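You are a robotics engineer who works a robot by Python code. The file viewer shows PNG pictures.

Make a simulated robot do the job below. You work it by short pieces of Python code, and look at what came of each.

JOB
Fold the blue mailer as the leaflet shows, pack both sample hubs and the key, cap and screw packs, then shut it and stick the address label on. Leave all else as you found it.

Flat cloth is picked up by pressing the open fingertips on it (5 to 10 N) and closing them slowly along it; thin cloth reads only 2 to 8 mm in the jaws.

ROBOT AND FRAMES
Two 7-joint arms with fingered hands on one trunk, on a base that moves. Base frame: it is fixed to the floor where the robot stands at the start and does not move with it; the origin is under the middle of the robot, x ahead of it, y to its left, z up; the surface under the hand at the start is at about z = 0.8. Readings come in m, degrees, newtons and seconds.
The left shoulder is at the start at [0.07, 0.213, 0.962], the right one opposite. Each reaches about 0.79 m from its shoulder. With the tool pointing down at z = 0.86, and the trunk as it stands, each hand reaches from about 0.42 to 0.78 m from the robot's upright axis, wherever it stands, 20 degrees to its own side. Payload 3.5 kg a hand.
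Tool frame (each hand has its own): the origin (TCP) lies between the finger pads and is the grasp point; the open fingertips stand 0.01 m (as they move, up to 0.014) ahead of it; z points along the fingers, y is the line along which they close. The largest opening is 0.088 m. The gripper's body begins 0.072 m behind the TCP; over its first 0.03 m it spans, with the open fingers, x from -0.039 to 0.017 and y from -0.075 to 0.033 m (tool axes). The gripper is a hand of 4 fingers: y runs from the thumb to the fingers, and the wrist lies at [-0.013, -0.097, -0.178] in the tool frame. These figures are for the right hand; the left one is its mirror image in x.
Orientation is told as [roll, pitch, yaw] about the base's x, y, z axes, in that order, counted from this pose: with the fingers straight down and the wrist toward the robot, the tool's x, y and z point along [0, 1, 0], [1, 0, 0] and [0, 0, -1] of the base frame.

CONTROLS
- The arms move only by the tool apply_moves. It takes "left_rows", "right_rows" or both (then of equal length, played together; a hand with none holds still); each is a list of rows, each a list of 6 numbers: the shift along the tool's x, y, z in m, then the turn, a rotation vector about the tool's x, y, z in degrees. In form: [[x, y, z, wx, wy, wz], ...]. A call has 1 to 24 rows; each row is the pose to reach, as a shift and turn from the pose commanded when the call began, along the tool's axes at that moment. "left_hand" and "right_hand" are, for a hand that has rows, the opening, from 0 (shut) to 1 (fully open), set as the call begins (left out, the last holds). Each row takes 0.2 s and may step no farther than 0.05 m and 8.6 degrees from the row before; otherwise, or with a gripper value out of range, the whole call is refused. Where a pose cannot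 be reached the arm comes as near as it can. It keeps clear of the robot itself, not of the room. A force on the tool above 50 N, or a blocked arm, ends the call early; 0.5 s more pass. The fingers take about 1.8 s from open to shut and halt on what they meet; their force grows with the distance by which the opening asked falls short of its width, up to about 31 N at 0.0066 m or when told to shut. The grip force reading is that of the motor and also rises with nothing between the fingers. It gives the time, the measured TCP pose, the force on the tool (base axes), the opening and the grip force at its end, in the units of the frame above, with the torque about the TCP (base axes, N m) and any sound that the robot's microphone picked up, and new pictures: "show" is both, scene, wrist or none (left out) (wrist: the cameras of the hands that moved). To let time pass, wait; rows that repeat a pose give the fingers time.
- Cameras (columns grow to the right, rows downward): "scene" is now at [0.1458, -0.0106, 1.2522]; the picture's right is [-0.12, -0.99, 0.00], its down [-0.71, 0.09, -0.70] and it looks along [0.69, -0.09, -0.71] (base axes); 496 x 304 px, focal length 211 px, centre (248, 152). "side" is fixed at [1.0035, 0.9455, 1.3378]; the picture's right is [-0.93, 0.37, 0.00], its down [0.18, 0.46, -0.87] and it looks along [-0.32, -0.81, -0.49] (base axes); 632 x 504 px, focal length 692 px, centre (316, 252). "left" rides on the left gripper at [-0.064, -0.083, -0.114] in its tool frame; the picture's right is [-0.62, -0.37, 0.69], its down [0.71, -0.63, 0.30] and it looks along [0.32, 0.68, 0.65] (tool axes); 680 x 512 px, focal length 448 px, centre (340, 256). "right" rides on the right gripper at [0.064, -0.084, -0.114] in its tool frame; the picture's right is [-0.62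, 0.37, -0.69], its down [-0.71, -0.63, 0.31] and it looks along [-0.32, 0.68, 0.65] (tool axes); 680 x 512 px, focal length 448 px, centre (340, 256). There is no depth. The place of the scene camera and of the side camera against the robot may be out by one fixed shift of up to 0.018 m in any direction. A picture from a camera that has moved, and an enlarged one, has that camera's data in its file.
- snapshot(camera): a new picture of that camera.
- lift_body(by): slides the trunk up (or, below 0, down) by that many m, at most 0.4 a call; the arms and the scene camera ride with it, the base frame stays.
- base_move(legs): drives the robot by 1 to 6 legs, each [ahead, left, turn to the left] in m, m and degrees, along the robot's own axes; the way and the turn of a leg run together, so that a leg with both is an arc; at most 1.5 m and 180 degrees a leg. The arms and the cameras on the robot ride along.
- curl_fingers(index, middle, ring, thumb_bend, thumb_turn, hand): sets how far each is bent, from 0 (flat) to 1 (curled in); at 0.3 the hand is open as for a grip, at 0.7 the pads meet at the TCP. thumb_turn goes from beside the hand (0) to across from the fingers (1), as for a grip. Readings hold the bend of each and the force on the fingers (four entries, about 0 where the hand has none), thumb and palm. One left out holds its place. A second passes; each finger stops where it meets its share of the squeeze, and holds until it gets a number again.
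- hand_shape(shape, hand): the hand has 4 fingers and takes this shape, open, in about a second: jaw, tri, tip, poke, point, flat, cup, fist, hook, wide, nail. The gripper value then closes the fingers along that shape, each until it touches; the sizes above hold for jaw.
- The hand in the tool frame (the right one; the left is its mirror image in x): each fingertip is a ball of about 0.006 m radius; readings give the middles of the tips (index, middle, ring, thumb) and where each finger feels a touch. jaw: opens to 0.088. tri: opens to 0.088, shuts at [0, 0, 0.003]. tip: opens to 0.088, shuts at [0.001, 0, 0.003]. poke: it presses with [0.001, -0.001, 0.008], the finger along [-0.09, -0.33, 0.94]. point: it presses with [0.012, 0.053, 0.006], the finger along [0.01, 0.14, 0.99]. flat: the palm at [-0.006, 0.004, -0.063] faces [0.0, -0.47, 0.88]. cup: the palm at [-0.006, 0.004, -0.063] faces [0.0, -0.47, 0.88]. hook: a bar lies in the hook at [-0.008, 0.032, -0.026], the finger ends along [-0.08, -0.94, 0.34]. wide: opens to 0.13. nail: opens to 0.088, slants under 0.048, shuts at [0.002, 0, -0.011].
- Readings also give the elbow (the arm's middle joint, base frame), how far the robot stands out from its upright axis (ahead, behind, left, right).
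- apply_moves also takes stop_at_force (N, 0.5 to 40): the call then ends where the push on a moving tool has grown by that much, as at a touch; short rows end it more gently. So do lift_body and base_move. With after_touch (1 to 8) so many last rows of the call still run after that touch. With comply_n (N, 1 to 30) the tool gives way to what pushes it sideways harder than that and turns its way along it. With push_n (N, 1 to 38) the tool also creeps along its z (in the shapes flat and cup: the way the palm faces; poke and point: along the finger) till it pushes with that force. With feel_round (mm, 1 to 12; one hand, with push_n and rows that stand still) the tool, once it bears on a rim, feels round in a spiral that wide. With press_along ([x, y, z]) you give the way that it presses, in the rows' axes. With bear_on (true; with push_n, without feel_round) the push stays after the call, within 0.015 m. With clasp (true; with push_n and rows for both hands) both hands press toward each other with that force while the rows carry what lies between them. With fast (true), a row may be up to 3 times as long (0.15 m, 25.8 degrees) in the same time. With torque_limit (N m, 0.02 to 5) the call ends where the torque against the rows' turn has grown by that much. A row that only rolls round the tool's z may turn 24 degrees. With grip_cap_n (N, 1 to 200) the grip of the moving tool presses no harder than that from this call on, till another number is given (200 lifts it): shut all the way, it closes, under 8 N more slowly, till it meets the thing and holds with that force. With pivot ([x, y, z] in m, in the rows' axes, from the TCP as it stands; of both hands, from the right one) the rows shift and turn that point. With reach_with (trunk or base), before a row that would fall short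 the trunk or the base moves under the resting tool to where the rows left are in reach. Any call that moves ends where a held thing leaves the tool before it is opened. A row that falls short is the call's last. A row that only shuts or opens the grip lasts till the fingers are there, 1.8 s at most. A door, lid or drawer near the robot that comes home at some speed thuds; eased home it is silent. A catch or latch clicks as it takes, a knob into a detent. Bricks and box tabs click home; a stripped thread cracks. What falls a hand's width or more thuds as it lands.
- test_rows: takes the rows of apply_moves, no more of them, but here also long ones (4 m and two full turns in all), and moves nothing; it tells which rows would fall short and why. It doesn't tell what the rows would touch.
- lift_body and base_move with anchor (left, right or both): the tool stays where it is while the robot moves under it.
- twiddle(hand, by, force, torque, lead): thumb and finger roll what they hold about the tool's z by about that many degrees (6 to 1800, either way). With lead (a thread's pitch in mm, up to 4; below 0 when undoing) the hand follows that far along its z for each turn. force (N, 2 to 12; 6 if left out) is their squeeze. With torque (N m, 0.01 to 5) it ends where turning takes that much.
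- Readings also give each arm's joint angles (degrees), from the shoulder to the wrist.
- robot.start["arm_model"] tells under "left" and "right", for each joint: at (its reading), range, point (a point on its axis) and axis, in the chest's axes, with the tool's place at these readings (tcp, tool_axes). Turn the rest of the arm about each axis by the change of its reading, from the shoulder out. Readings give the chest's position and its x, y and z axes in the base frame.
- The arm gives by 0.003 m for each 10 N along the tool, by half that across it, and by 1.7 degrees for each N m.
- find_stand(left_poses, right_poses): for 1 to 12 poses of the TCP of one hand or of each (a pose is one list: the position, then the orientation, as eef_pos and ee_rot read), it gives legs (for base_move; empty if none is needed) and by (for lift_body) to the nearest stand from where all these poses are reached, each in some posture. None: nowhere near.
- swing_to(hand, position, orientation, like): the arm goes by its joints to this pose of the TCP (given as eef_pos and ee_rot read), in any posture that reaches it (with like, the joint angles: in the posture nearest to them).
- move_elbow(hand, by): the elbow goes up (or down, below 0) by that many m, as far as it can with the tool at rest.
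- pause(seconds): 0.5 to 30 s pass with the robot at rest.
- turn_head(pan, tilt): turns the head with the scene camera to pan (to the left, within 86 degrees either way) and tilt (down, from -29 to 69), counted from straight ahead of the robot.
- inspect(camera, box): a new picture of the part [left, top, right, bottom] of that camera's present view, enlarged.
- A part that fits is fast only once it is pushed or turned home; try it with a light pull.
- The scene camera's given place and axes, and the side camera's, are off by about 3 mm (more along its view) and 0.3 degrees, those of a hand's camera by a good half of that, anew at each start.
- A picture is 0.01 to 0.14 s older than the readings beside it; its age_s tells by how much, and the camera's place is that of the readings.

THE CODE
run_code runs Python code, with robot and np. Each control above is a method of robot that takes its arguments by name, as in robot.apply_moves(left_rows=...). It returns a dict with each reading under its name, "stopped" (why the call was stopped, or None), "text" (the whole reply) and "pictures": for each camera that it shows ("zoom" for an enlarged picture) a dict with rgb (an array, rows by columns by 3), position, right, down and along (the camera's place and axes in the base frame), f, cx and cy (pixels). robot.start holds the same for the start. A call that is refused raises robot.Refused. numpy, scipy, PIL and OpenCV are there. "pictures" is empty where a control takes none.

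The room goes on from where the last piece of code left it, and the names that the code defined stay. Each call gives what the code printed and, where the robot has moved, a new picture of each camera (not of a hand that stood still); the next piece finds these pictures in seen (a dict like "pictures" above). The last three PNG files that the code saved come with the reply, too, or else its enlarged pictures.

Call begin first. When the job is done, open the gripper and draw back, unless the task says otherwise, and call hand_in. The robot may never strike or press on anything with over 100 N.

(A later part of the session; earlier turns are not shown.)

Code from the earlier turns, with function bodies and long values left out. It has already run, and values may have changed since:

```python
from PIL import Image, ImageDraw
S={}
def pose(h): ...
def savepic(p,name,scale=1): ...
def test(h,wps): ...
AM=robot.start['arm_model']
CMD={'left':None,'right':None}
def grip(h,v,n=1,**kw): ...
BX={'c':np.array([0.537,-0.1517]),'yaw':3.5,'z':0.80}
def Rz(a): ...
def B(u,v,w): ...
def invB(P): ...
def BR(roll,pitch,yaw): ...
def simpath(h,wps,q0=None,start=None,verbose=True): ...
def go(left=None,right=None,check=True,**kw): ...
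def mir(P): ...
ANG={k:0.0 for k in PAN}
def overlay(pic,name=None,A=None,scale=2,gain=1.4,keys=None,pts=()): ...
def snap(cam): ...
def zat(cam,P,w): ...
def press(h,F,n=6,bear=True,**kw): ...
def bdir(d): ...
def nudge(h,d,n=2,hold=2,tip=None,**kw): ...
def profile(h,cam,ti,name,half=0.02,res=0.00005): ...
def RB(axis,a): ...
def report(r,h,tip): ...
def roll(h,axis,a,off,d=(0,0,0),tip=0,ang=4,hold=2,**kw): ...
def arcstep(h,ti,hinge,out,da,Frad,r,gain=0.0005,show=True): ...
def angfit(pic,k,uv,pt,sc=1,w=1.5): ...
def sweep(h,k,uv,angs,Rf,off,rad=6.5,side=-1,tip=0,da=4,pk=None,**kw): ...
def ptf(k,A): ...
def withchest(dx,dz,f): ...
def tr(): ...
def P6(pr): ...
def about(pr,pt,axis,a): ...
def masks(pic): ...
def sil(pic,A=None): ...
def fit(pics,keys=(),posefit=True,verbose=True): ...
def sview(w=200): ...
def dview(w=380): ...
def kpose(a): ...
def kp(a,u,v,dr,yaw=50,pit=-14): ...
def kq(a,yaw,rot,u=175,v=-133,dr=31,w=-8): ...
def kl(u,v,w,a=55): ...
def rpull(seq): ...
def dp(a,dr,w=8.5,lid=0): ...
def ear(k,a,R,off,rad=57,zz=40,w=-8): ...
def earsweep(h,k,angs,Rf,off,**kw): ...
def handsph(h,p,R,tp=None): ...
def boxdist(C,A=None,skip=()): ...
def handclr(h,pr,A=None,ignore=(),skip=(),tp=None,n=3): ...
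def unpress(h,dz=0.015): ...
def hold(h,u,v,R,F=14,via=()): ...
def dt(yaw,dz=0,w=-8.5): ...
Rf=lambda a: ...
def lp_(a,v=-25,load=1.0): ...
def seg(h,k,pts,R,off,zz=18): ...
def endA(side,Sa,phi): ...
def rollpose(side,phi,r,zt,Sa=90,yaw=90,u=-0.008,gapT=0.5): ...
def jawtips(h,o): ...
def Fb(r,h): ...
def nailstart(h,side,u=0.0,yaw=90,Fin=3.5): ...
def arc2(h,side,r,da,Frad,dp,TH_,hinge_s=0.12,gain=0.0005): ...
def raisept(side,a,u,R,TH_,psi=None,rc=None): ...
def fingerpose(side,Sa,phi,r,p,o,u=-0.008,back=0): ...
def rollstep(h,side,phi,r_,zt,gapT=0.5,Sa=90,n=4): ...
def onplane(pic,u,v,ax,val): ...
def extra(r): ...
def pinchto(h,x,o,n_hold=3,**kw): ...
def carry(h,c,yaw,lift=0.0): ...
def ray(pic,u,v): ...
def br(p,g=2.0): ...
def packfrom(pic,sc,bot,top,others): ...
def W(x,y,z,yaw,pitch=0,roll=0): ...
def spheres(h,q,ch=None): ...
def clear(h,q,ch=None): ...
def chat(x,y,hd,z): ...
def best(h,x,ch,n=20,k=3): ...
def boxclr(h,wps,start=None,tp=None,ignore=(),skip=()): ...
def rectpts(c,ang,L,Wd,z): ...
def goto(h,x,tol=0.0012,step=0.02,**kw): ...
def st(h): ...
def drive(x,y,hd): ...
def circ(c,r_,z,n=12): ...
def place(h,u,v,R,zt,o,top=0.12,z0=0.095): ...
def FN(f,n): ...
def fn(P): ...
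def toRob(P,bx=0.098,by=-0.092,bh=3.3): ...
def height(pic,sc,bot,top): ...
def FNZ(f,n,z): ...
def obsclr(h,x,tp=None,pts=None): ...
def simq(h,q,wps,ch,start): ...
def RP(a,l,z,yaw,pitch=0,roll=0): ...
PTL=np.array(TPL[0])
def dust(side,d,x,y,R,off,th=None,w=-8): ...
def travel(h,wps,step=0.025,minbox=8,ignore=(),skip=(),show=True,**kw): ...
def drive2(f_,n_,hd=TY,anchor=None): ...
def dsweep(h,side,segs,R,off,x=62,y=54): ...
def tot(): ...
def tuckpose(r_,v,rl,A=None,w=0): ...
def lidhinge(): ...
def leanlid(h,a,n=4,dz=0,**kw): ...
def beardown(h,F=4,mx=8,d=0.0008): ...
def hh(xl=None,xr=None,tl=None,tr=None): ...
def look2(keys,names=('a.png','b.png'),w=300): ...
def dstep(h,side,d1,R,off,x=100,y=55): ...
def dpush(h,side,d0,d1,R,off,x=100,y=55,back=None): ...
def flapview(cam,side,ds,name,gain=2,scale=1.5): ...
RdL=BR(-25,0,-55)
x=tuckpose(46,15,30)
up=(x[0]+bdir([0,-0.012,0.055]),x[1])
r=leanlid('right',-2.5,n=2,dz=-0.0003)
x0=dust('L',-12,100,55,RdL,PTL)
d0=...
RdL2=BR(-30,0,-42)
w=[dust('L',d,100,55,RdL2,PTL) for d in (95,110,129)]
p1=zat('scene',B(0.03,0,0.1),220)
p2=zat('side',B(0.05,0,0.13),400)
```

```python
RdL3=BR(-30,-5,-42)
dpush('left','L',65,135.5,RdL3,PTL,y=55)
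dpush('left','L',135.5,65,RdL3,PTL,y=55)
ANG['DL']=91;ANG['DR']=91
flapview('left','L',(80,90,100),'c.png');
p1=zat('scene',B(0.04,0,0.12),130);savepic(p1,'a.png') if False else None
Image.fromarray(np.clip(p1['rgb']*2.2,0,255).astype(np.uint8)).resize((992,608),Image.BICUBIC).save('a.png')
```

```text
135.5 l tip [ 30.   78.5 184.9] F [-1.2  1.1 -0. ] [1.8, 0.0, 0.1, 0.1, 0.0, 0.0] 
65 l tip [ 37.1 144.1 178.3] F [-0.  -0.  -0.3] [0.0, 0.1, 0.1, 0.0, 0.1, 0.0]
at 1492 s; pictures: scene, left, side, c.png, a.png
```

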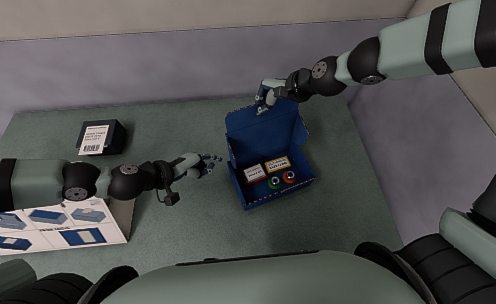

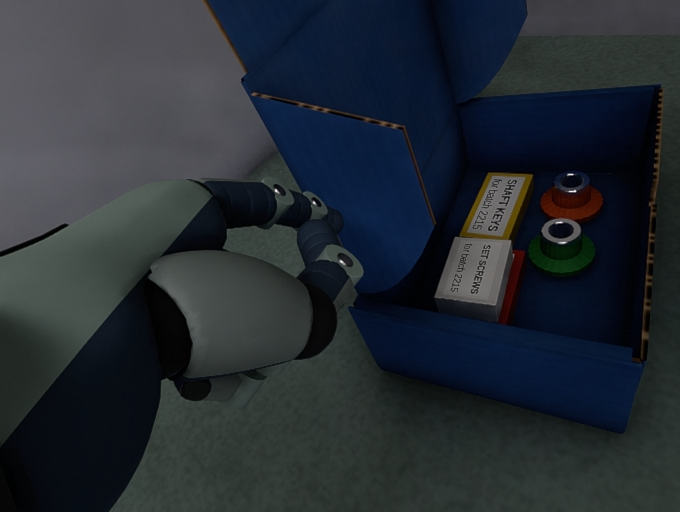

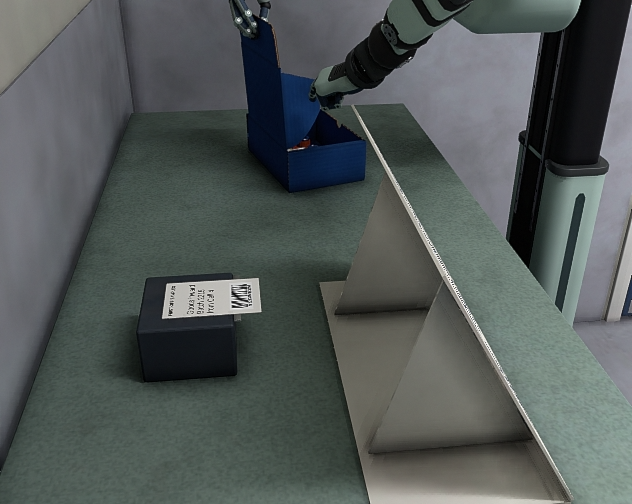

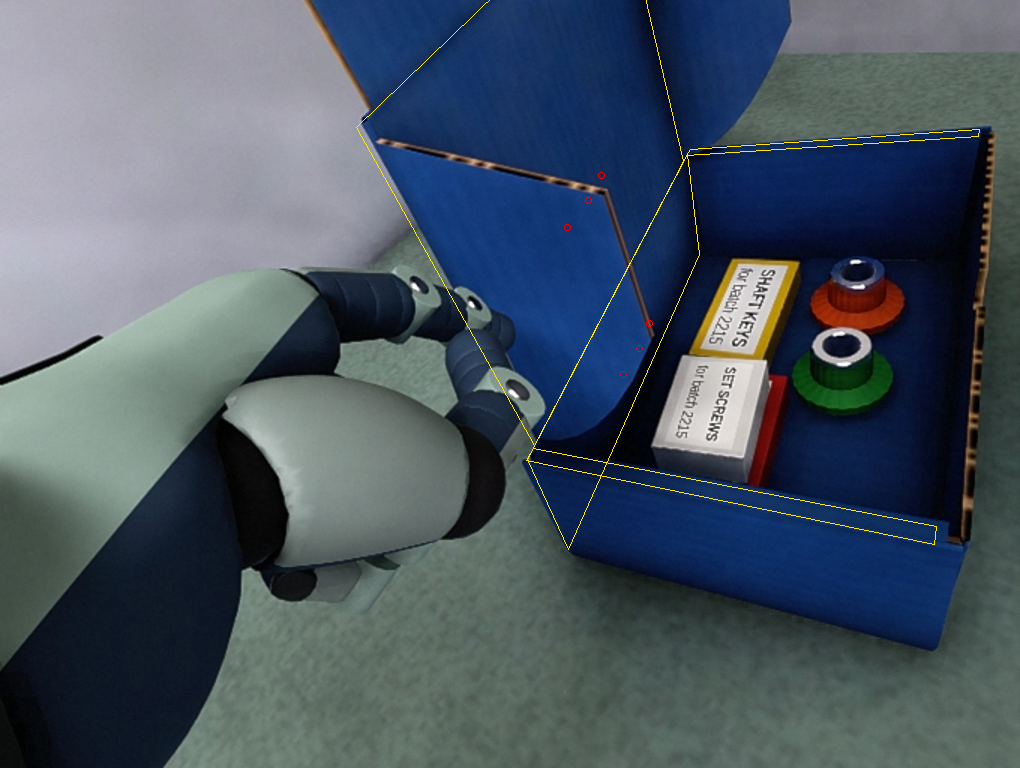

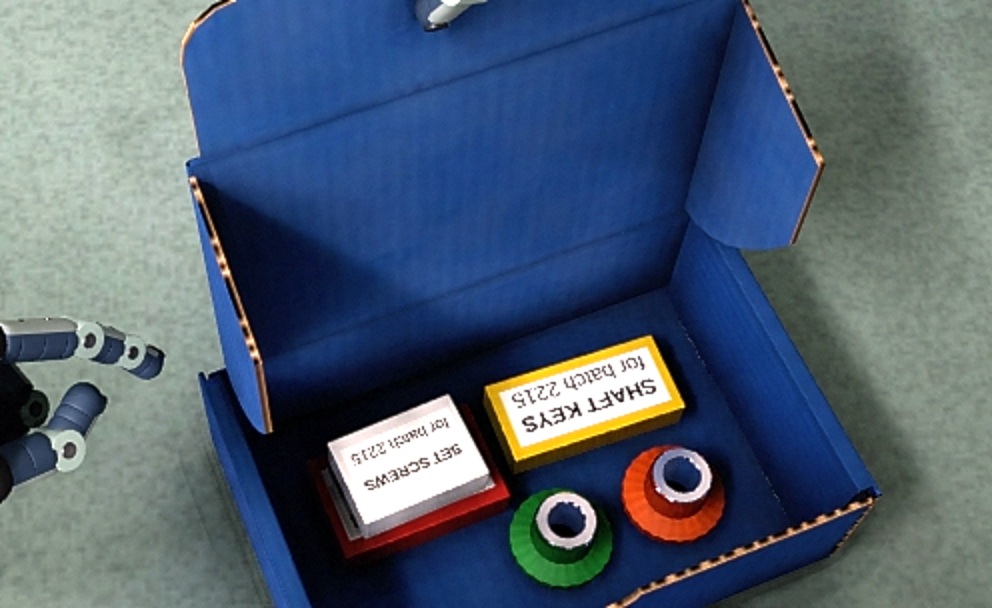

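```python
ANG['DL']=93;ANG['DR']=90
travel('left',[(pose('left')[0]+bdir([0.05,0.02,0.05]),RdL)],minbox=3)
CMD['right']=None;X0=pose('right');A0=dict(ANG);print(A0['K'],A0['lid'],A0['T'])
def rigid(k,A): 
    R,t=ptf(k,{**ANG,**A});return Rz(BX['yaw'])@R,B(*(t+[0,0,0.0015]))
Rt,tt=rigid('T',{});GT=(Rt.T@(X0[0]-tt),Rt.T@X0[1]);print(GT[0]*1000)
def tk(lid,T,mis=0):
    Rt,tt=rigid('T',{'lid':lid,'T':T});return (tt+Rt@GT[0],RB([0,1,0],mis)@Rt@GT[1])
L0=ANG['lid']
w=[tk(L0-3*min(T/20,1),T) for T in range(5,100,5)]
simpath('right',w)
for T,x in zip(range(5,100,5),w):
    if T%15==5: print(T,np.round(invB(x[0])*1000),handclr('right',x,{'T':T,'lid':L0-3},skip=('T','lid'),n=2))
r=go(right=w[:9],hold=3,quiet=True,meas=True,ang=5);report(r,'right',3)
ANG['T']=45;ANG['lid']=L0-3
look2(['K','lid','T']);
```

```text
l [ 0.599 -0.068  1.021] [-24.5, -0.4, -53.3] q [127.  58.  37. 131.  19.  -3. -54.] {'rwall': 0.67, 'bwall': 0.348, 'leaf': 0.122, 'table': 0.257} gap 0.0804
91.81770925004695 -5.323091675493045 1.495383173871399
[347.0632  12.6704  -1.8799]
right sim err 0.000 jointmargin 1 {'rwall': 0.087, 'bwall': 0.27, 'leaf': 0.423, 'table': 0.069} [  47.   42.   62.  101.  -83.  -22. -125.]
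5 [ 88.  13. 273.] [(100, 'DL', 't0'), (103, 'DR', 'f2')]
20 [ 84.  13. 272.] [(99, 'DL', 't0'), (103, 'DR', 'f2')]
35 [ 73.  13. 268.] [(99, 'DL', 't0'), (103, 'DR', 'f2')]
50 [ 63.  13. 262.] [(94, 'DR', 'ring'), (96, 'DL', 't0')]
65 [ 55.  13. 254.] [(79, 'DR', 'ring'), (93, 'DL', 't0')]
80 [ 50.  13. 243.] [(68, 'DR', 'ring'), (83, 'F', 'wrist')]
95 [ 47.  13. 232.] [(28, 'F', 'wrist'), (30, 'PR', 'wrist')]
r tip [ 59.4  16.8 264.7] F [-1.9 -4.5 15.6] [23.7, 9.8, 3.3, 0.1, 32.5, 0.0] 
fit c [ 0.5486 -0.2707] yaw 1.03 {'K': 93.4, 'lid': -6.7, 'T': 29.0} cost 2287
at 1496 s; pictures: scene, right, left, side, a.png, b.png
```

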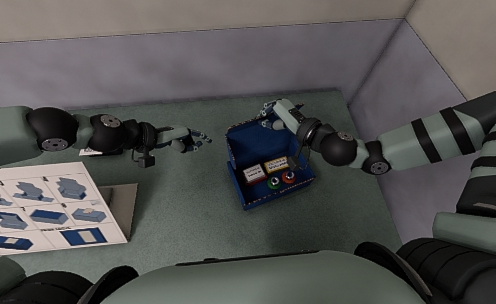

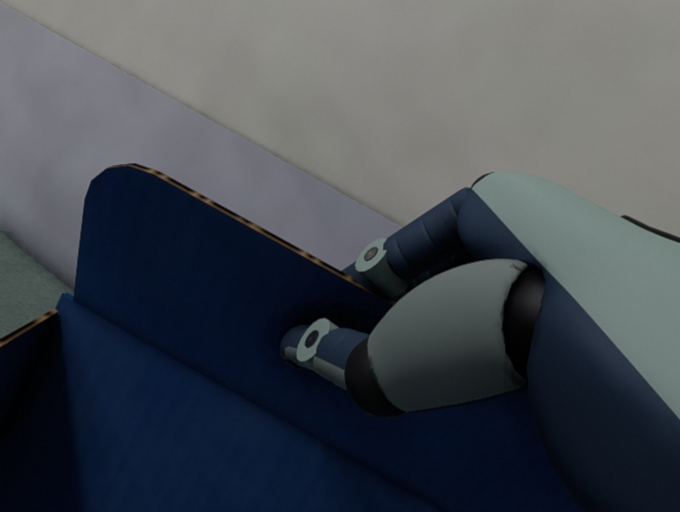

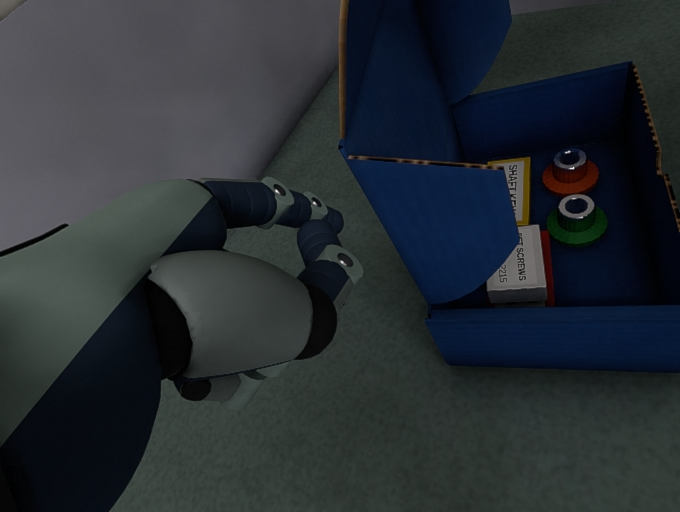

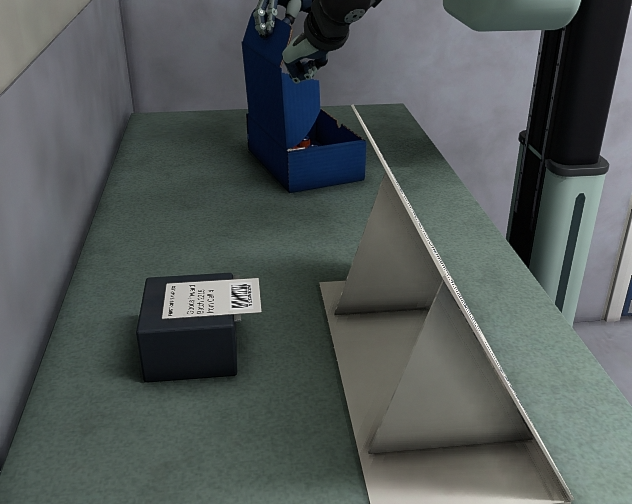

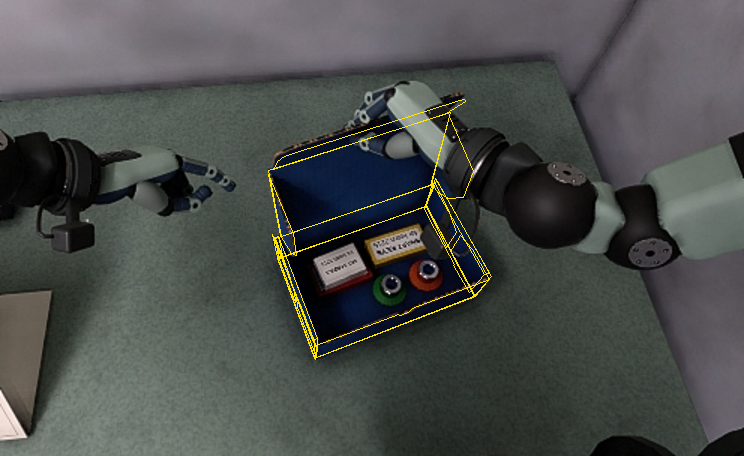

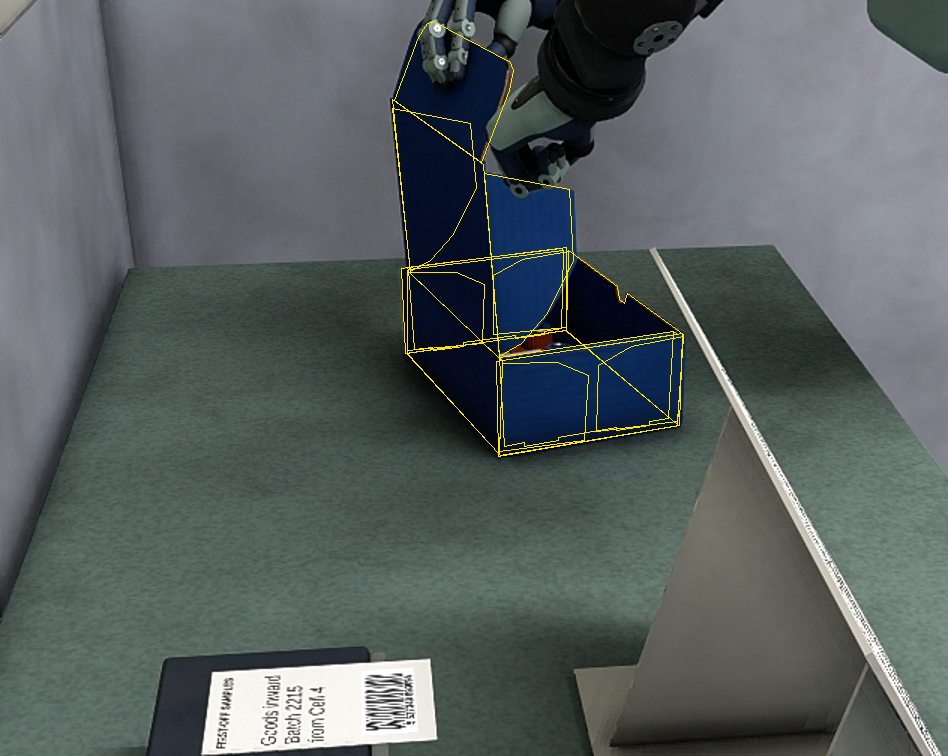

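```python
w=[tk(L0-3,T,mis=m) for T,m in ((50,1),(55,2),(60,3),(65,4),(70,5))]
print(test('right',w))
r=go(right=w,hold=3,quiet=True,meas=True,ang=5);report(r,'right',3);print(S['right_joint angles'],S.get('right_contact_torque'),[k for k in S if 'orque' in k])
ANG['T']=65
look2(['K','lid','T']);st('right')
```

```text
every row is in reach
right fingertips at the last pose, as now bent (base frame): [[0.598, -0.249, 1.044], [0.604, -0.263, 1.04], [0.606, -0.275, 1.038], [0.593, -0.253, 1.037]]
r tip [ 44.1  14.8 242.4] F [-1.1 -2.  12.8] [19.5, 13.5, 6.1, 0.0, 28.7, 0.1] 
[77.1, 48.2, 35.3, 129.4, -77.0, 10.0, -123.1] None ['left_torque', 'right_torque']
fit c [ 0.5489 -0.2688] yaw 0.45 {'K': 93.1, 'lid': -7.6, 'T': 37.6} cost 3055
r [ 0.594 -0.257  1.049] [27.5, -59.5, 2.9] q [  77.   48.   35.  129.  -77.   10. -123.] {'rwall': 0.088, 'bwall': 0.359, 'leaf': 0.428, 'table': 0.176} gap 0.0
at 1498 s; pictures: scene, right, side, a.png, b.png
```

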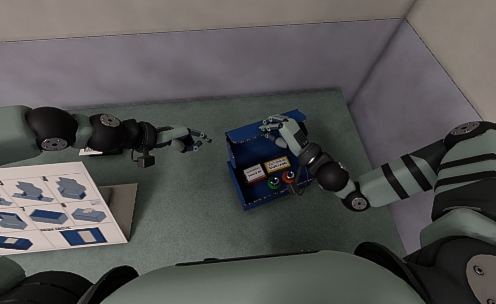

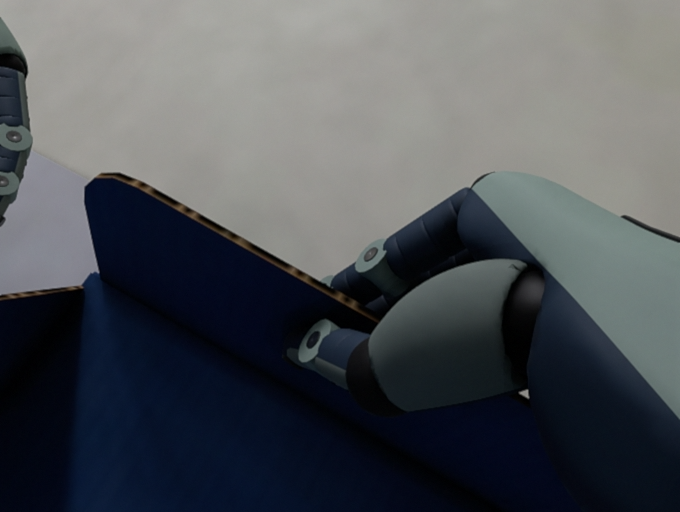

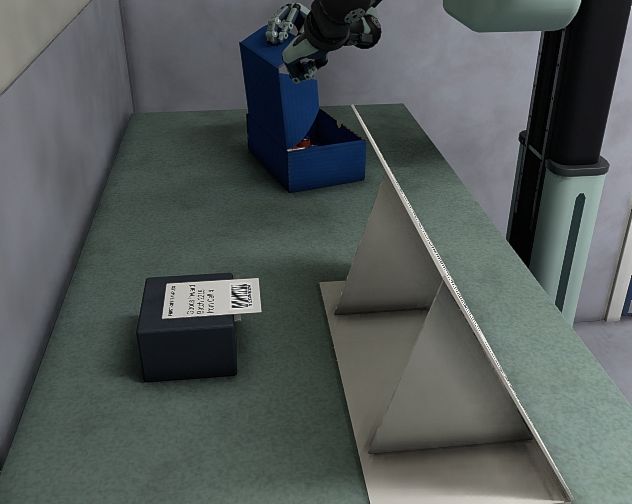

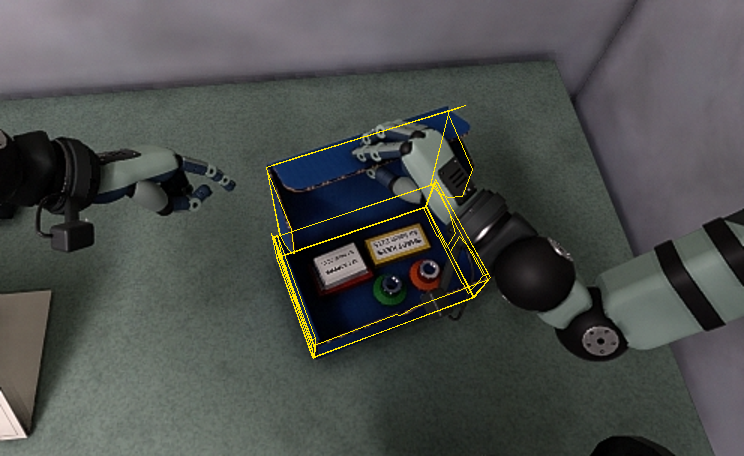

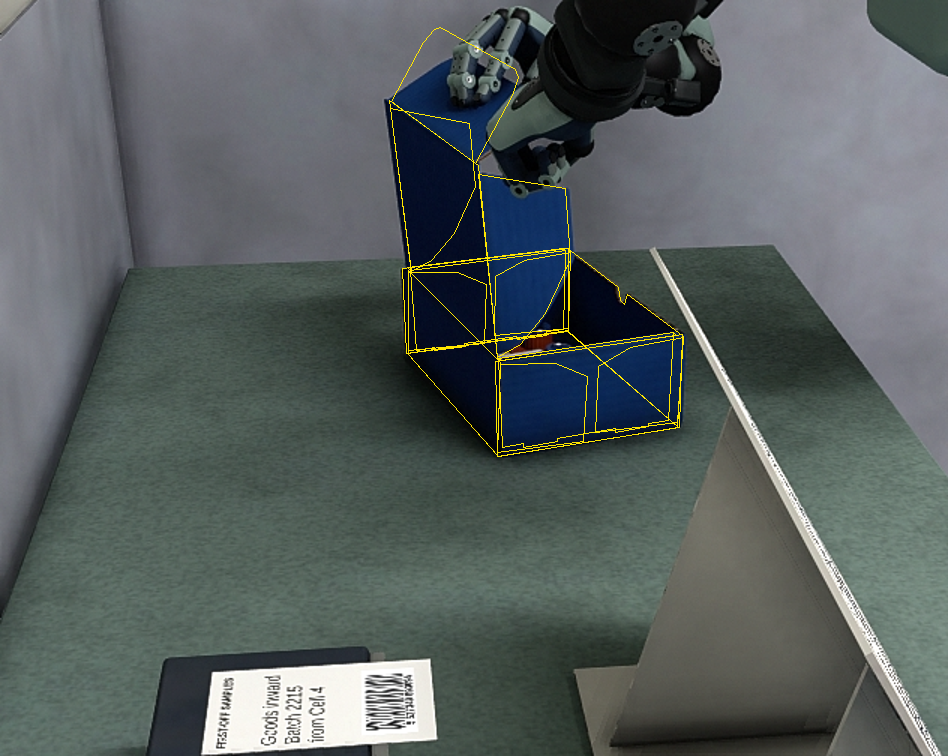

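```python
BX['c']=np.array([0.5487,-0.2709]);BX['yaw']=1.0;ANG['K']=91.8;ANG['lid']=L0-3;ANG['T']=66
print(np.round(np.array(AM['right']['range'])), S['right_torque'])
w=[tk(L0-3,T,mis=m) for T,m in ((76,8),(82,11),(88,14),(94,17),(100,20))]
print(test('right',w));simpath('right',w)
r=go(right=w[:3],hold=3,quiet=True,meas=True,ang=5);report(r,'right',3);print(S['right_joint angles'],S['right_torque'])
ANG['T']=85
def show2(names=('a.png','b.png'),w=300):
    p1=zat('scene',B(0.03,0,0.1),w);p2=zat('side',B(0.05,0,0.13),360)
    overlay(p1,names[0],scale=1.5);overlay(p2,names[1],scale=1.5);return p1,p2
p1,p2=show2();st('right')
```

```text
[[ -66.  170.]
 [ -23.  147.]
 [-147.  147.]
 [   2.  144.]
 [ -84.   84.]
 [-115.  115.]
 [-172.  172.]] [-0.09, -0.26, 0.04]
every row is in reach
right fingertips at the last pose, as now bent (base frame): [[0.598, -0.249, 1.024], [0.606, -0.263, 1.022], [0.609, -0.274, 1.021], [0.595, -0.253, 1.015]]
right sim err 0.000 jointmargin 1 {'rwall': 0.092, 'bwall': 0.352, 'leaf': 0.428, 'table': 0.11} [  63.   44.   44.  113.  -83.   -6. -124.]
r tip [ 48.   13.2 231.2] F [-0.6 -1.2 12.6] [19.9, 15.0, 7.2, 0.0, 30.2, 0.0] 
[66.8, 47.1, 42.9, 121.3, -79.3, 0.9, -124.3] [-0.18, -0.3, 0.0]
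r [ 0.597 -0.258  1.038] [29.3, -67.0, 1.8] q [  67.   47.   43.  121.  -79.    1. -124.] {'rwall': 0.094, 'bwall': 0.358, 'leaf': 0.429, 'table': 0.139} gap 0.0
at 1499 s; pictures: scene, right, side, a.png, b.png
```

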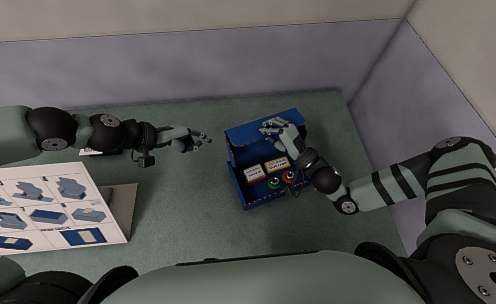

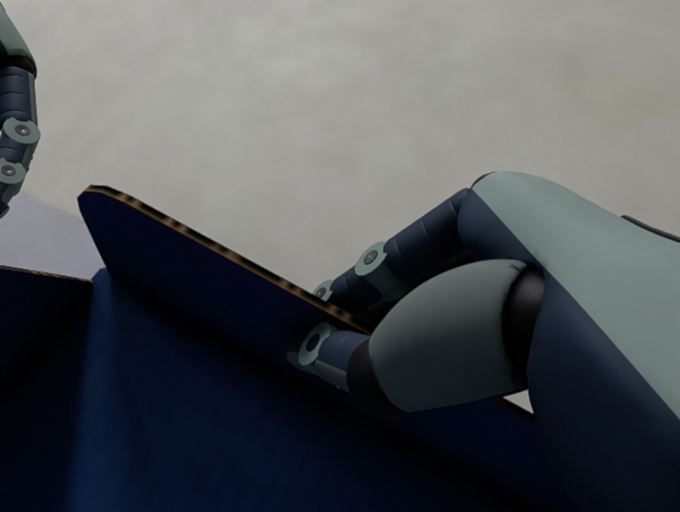

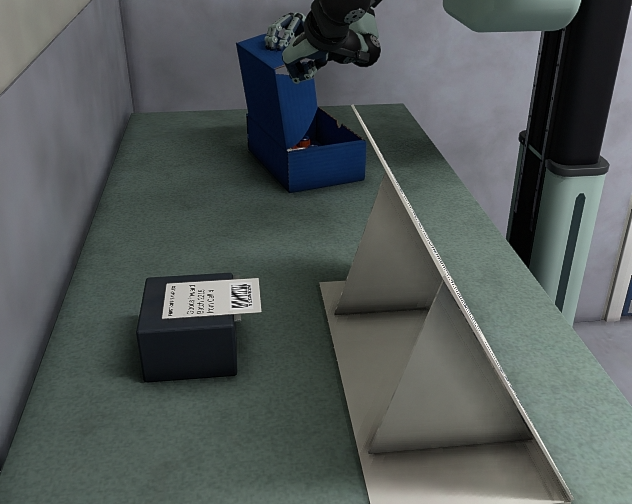

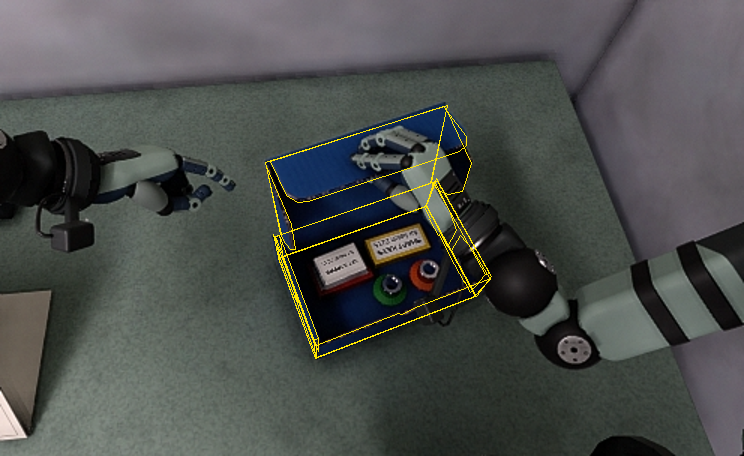

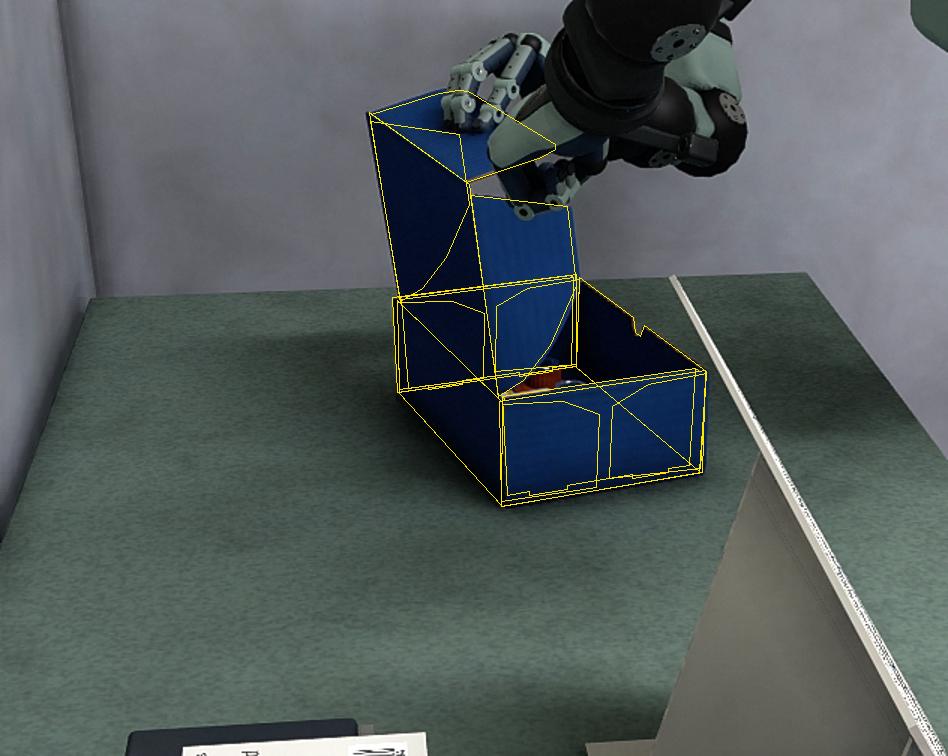

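```python
w=[tk(L0-3,T,mis=m) for T,m in ((94,15),(101,17))]
r=go(right=w,hold=3,quiet=True,meas=True,ang=4);report(r,'right',3);print(S['right_joint angles'],S['right_torque'])
ANG['T']=98
p1,p2=show2()
def lidA(th): return th+90-ANG['K']
path=[(-4,90,10),(0,82,8),(6,76,8),(12,72,8),(18,68,8),(24,66,10),(30,65,13),(36,64,16),(42,63,19)]
w=[tk(lidA(th),T,mis=m) for th,T,m in path]
print(test('right',w));simpath('right',w)
for (th,T,m),x in zip(path,w): print(th,np.round(invB(x[0])*1000),handclr('right',x,{'T':T,'lid':lidA(th)},skip=('T','lid'),n=2))
```

```text
r tip [ 46.4  14.7 222.2] F [-0.5 -2.9 14.8] [20.1, 16.7, 8.7, 0.1, 30.7, 0.1] 
[54.6, 44.9, 53.0, 111.3, -82.0, -10.0, -125.5] [-0.17, -0.47, -0.07]
every row is in reach
right fingertips at the last pose, as now bent (base frame): [[0.479, -0.249, 0.979], [0.487, -0.262, 0.982], [0.492, -0.276, 0.982], [0.479, -0.255, 0.97]]
right sim err 0.000 jointmargin 1 {'rwall': 0.081, 'bwall': 0.364, 'leaf': 0.431, 'table': 0.046} [  25.   50.   68.  106.  -83.  -39. -133.]
-4 [ 41.  13. 234.] [(67, 'DR', 'palm'), (70, 'F', 'wrist')]
0 [ 31.  13. 238.] [(72, 'DR', 'ring'), (83, 'F', 'wrist')]
6 [ 15.  13. 237.] [(76, 'DR', 'ring'), (90, 'DL', 't0')]
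12 [ -0.  13. 233.] [(80, 'DR', 'ring'), (90, 'F', 'wrist')]
18 [-16.  13. 228.] [(83, 'DR', 'ring'), (90, 'F', 'ring')]
24 [-31.  13. 219.] [(87, 'DR', 'ring'), (88, 'F', 'ring')]
30 [-45.  13. 208.] [(84, 'F', 'ring'), (91, 'DR', 'ring')]
36 [-58.  13. 195.] [(80, 'F', 'ring'), (80, 'table', 'wrist')]
42 [-69.  13. 182.] [(61, 'table', 'wrist'), (68, 'F', 'th')]
at 1501 s; pictures: scene, right, side, a.png, b.png
```

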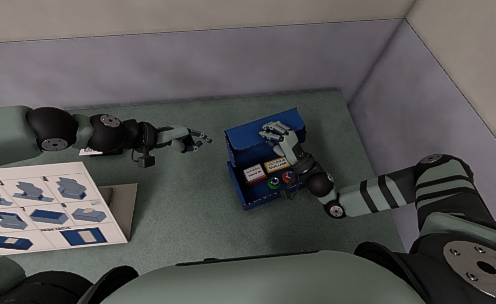

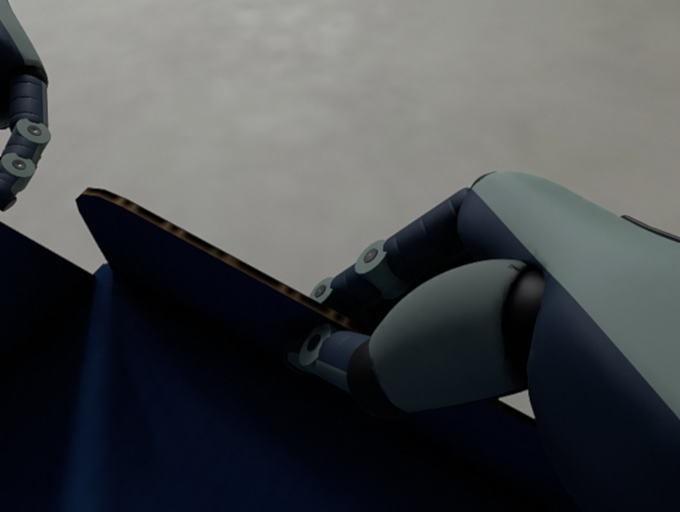

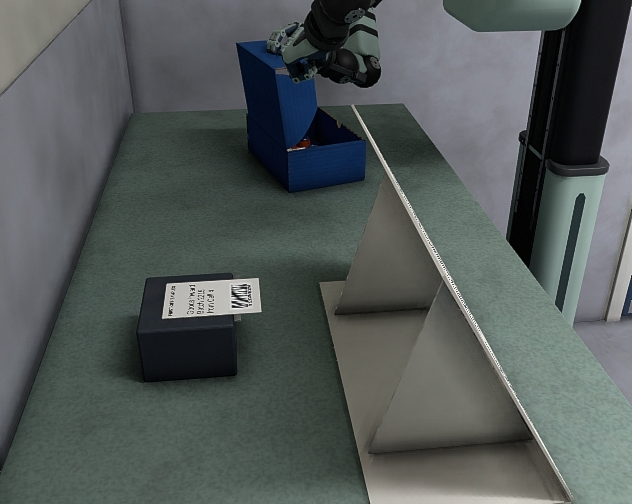

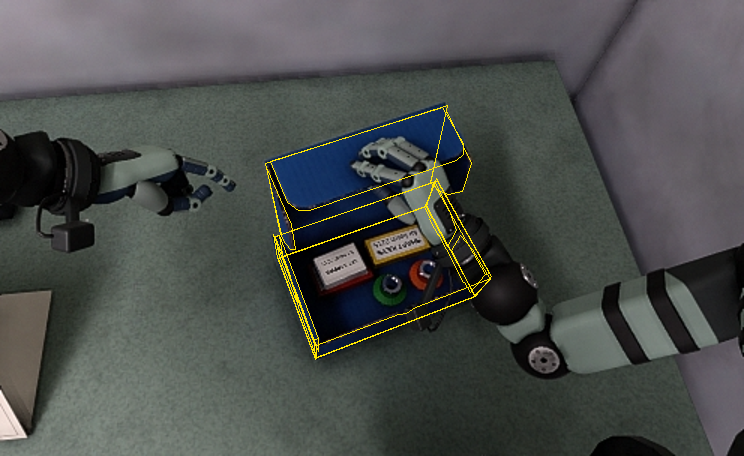

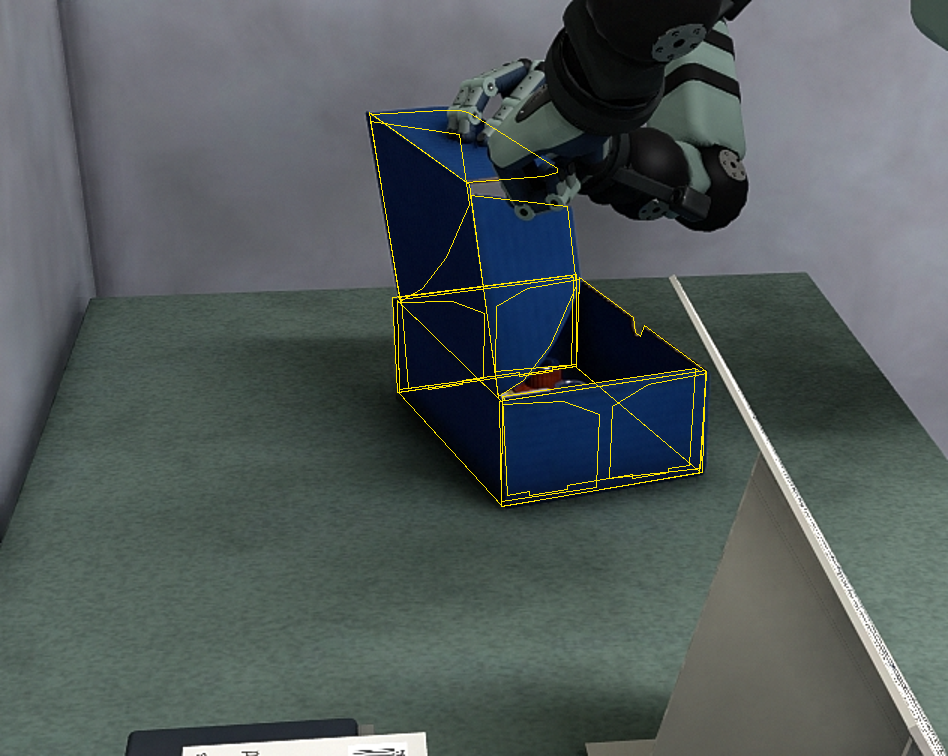

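```python
def tkgo(path):
    w=[tk(lidA(th),T,mis=m) for th,T,m in path]
    r=go(right=w,hold=3,quiet=True,meas=True,ang=4,step=0.012);ANG['lid']=lidA(path[-1][0]);ANG['T']=path[-1][1]
    print(path[-1],end=' ');report(r,'right',3);print('    ',S['right_joint angles'],S['right_torque']);return r
tkgo([(-4,92,12),(0,86,10)])
tkgo([(6,80,10),(12,76,10)])
tkgo([(18,73,12),(24,70,13)])
p1,p2=show2();overlay(snap('left'),'c.png',scale=1.3,gain=2.2)
```

```text
(0, 86, 10) r tip [ 31.6  13.2 225.2] F [-0.7 -2.1 10.6] [19.8, 13.8, 7.4, 0.0, 30.3, 0.1] 
     [54.0, 49.5, 54.3, 117.1, -77.3, -11.3, -127.8] [-0.11, -0.34, -0.05]
(12, 76, 10) r tip [ -2.4  14.3 219.3] F [-1.2 -2.8  8.4] [18.9, 13.3, 7.0, 0.1, 30.6, 0.0] 
     [44.2, 52.9, 60.3, 119.4, -75.7, -19.1, -132.6] [-0.12, -0.26, 0.0]
(24, 70, 13) r tip [-28.7  15.3 211.4] F [-1.2 -2.4  6.5] [18.6, 13.5, 5.7, 0.0, 31.0, 0.1] 
     [34.2, 54.1, 66.4, 118.9, -74.9, -26.6, -136.4] [-0.14, -0.26, 0.02]
at 1505 s; pictures: scene, right, side, a.png, b.png, c.png
```

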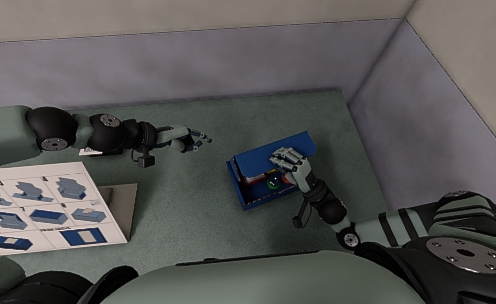

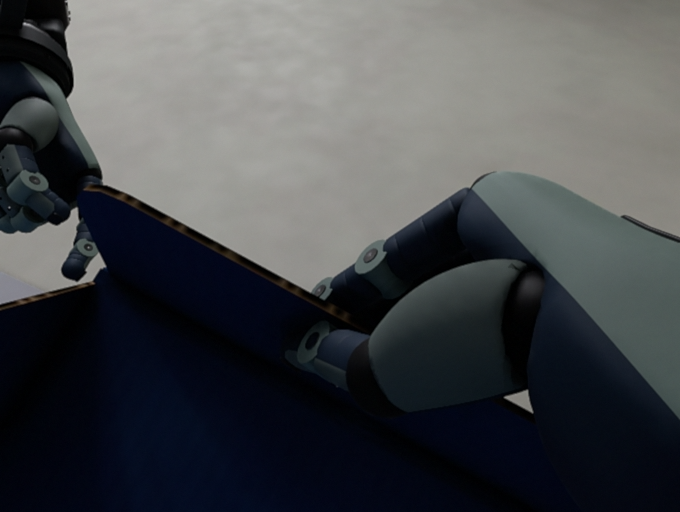

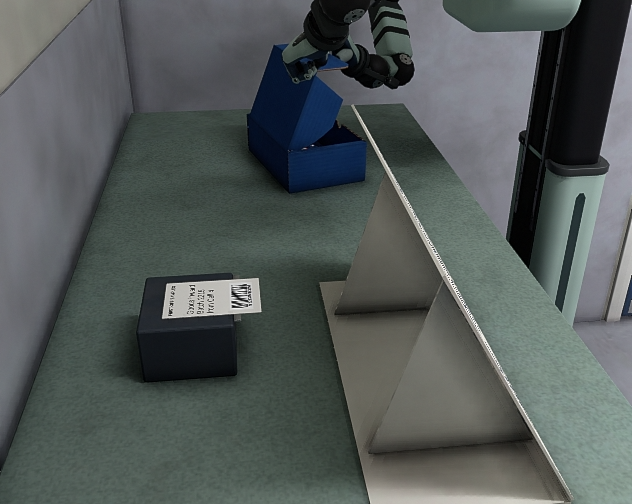

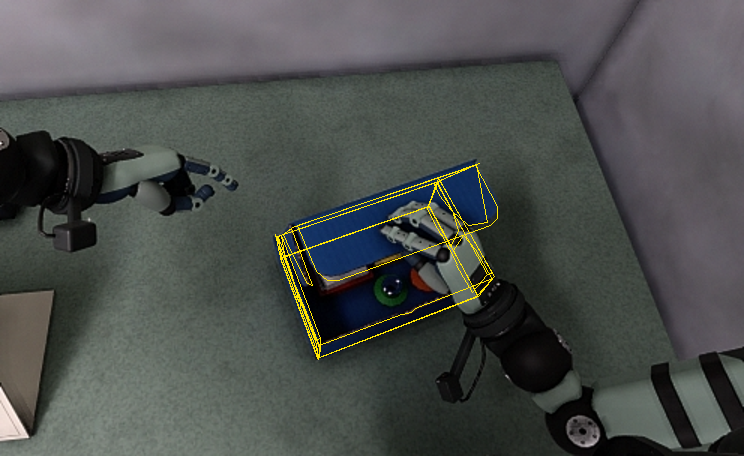

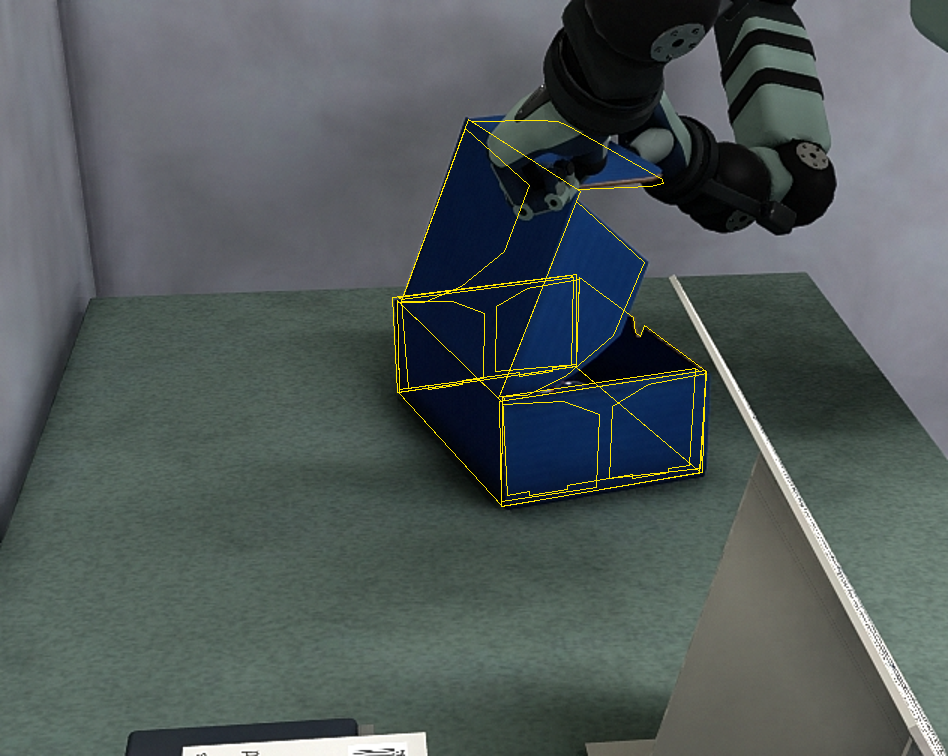

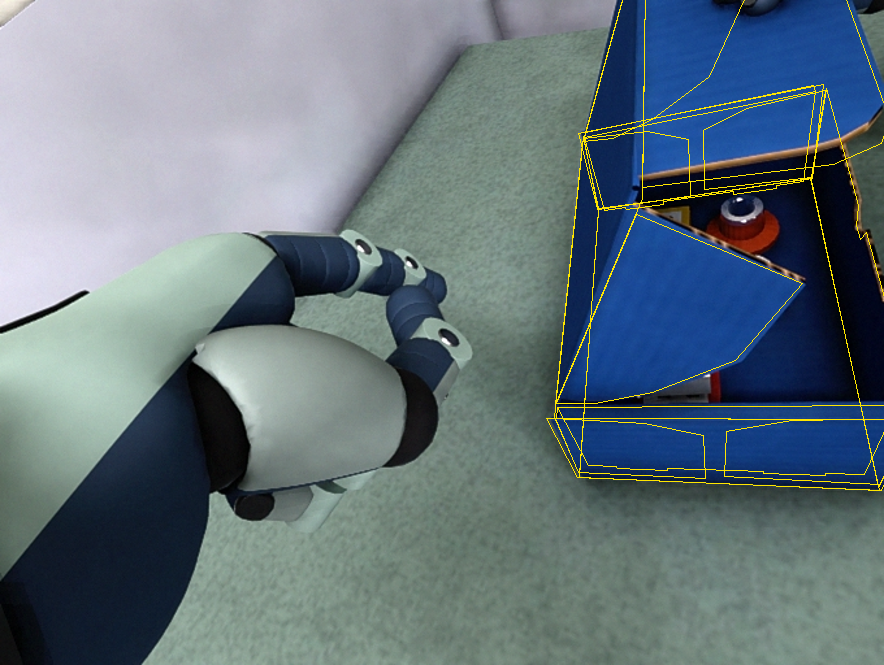

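```python
tkgo([(28,68,14),(33,66,16)])
tkgo([(38,65,18),(43,64,21)])
p1,p2=show2();overlay(snap('left'),'c.png',scale=1.3,gain=2.2);st('right')
```

```text
(33, 66, 16) r tip [-54.7  16.2 194.4] F [-4.4 -2.3  9.1] [17.9, 17.3, 6.0, 0.1, 31.9, 0.0] 
     [24.0, 53.9, 73.6, 114.8, -74.6, -34.7, -135.9] [-0.15, -0.4, -0.09]
(43, 64, 21) r tip [-71.8  17.4 170.8] F [-3.2 -1.4  5.7] [17.8, 13.8, 6.1, 0.0, 31.9, 0.0] 
     [13.6, 51.9, 83.2, 108.5, -73.3, -42.1, -134.4] [-0.14, -0.31, -0.06]
r [ 0.477 -0.257  0.978] [27.7, -84.5, 3.8] q [  14.   52.   83.  108.  -73.  -42. -134.] {'rwall': 0.083, 'bwall': 0.474, 'leaf': 0.459, 'table': 0.048} gap 0.0
at 1508 s; pictures: scene, right, side, a.png, b.png, c.png
```

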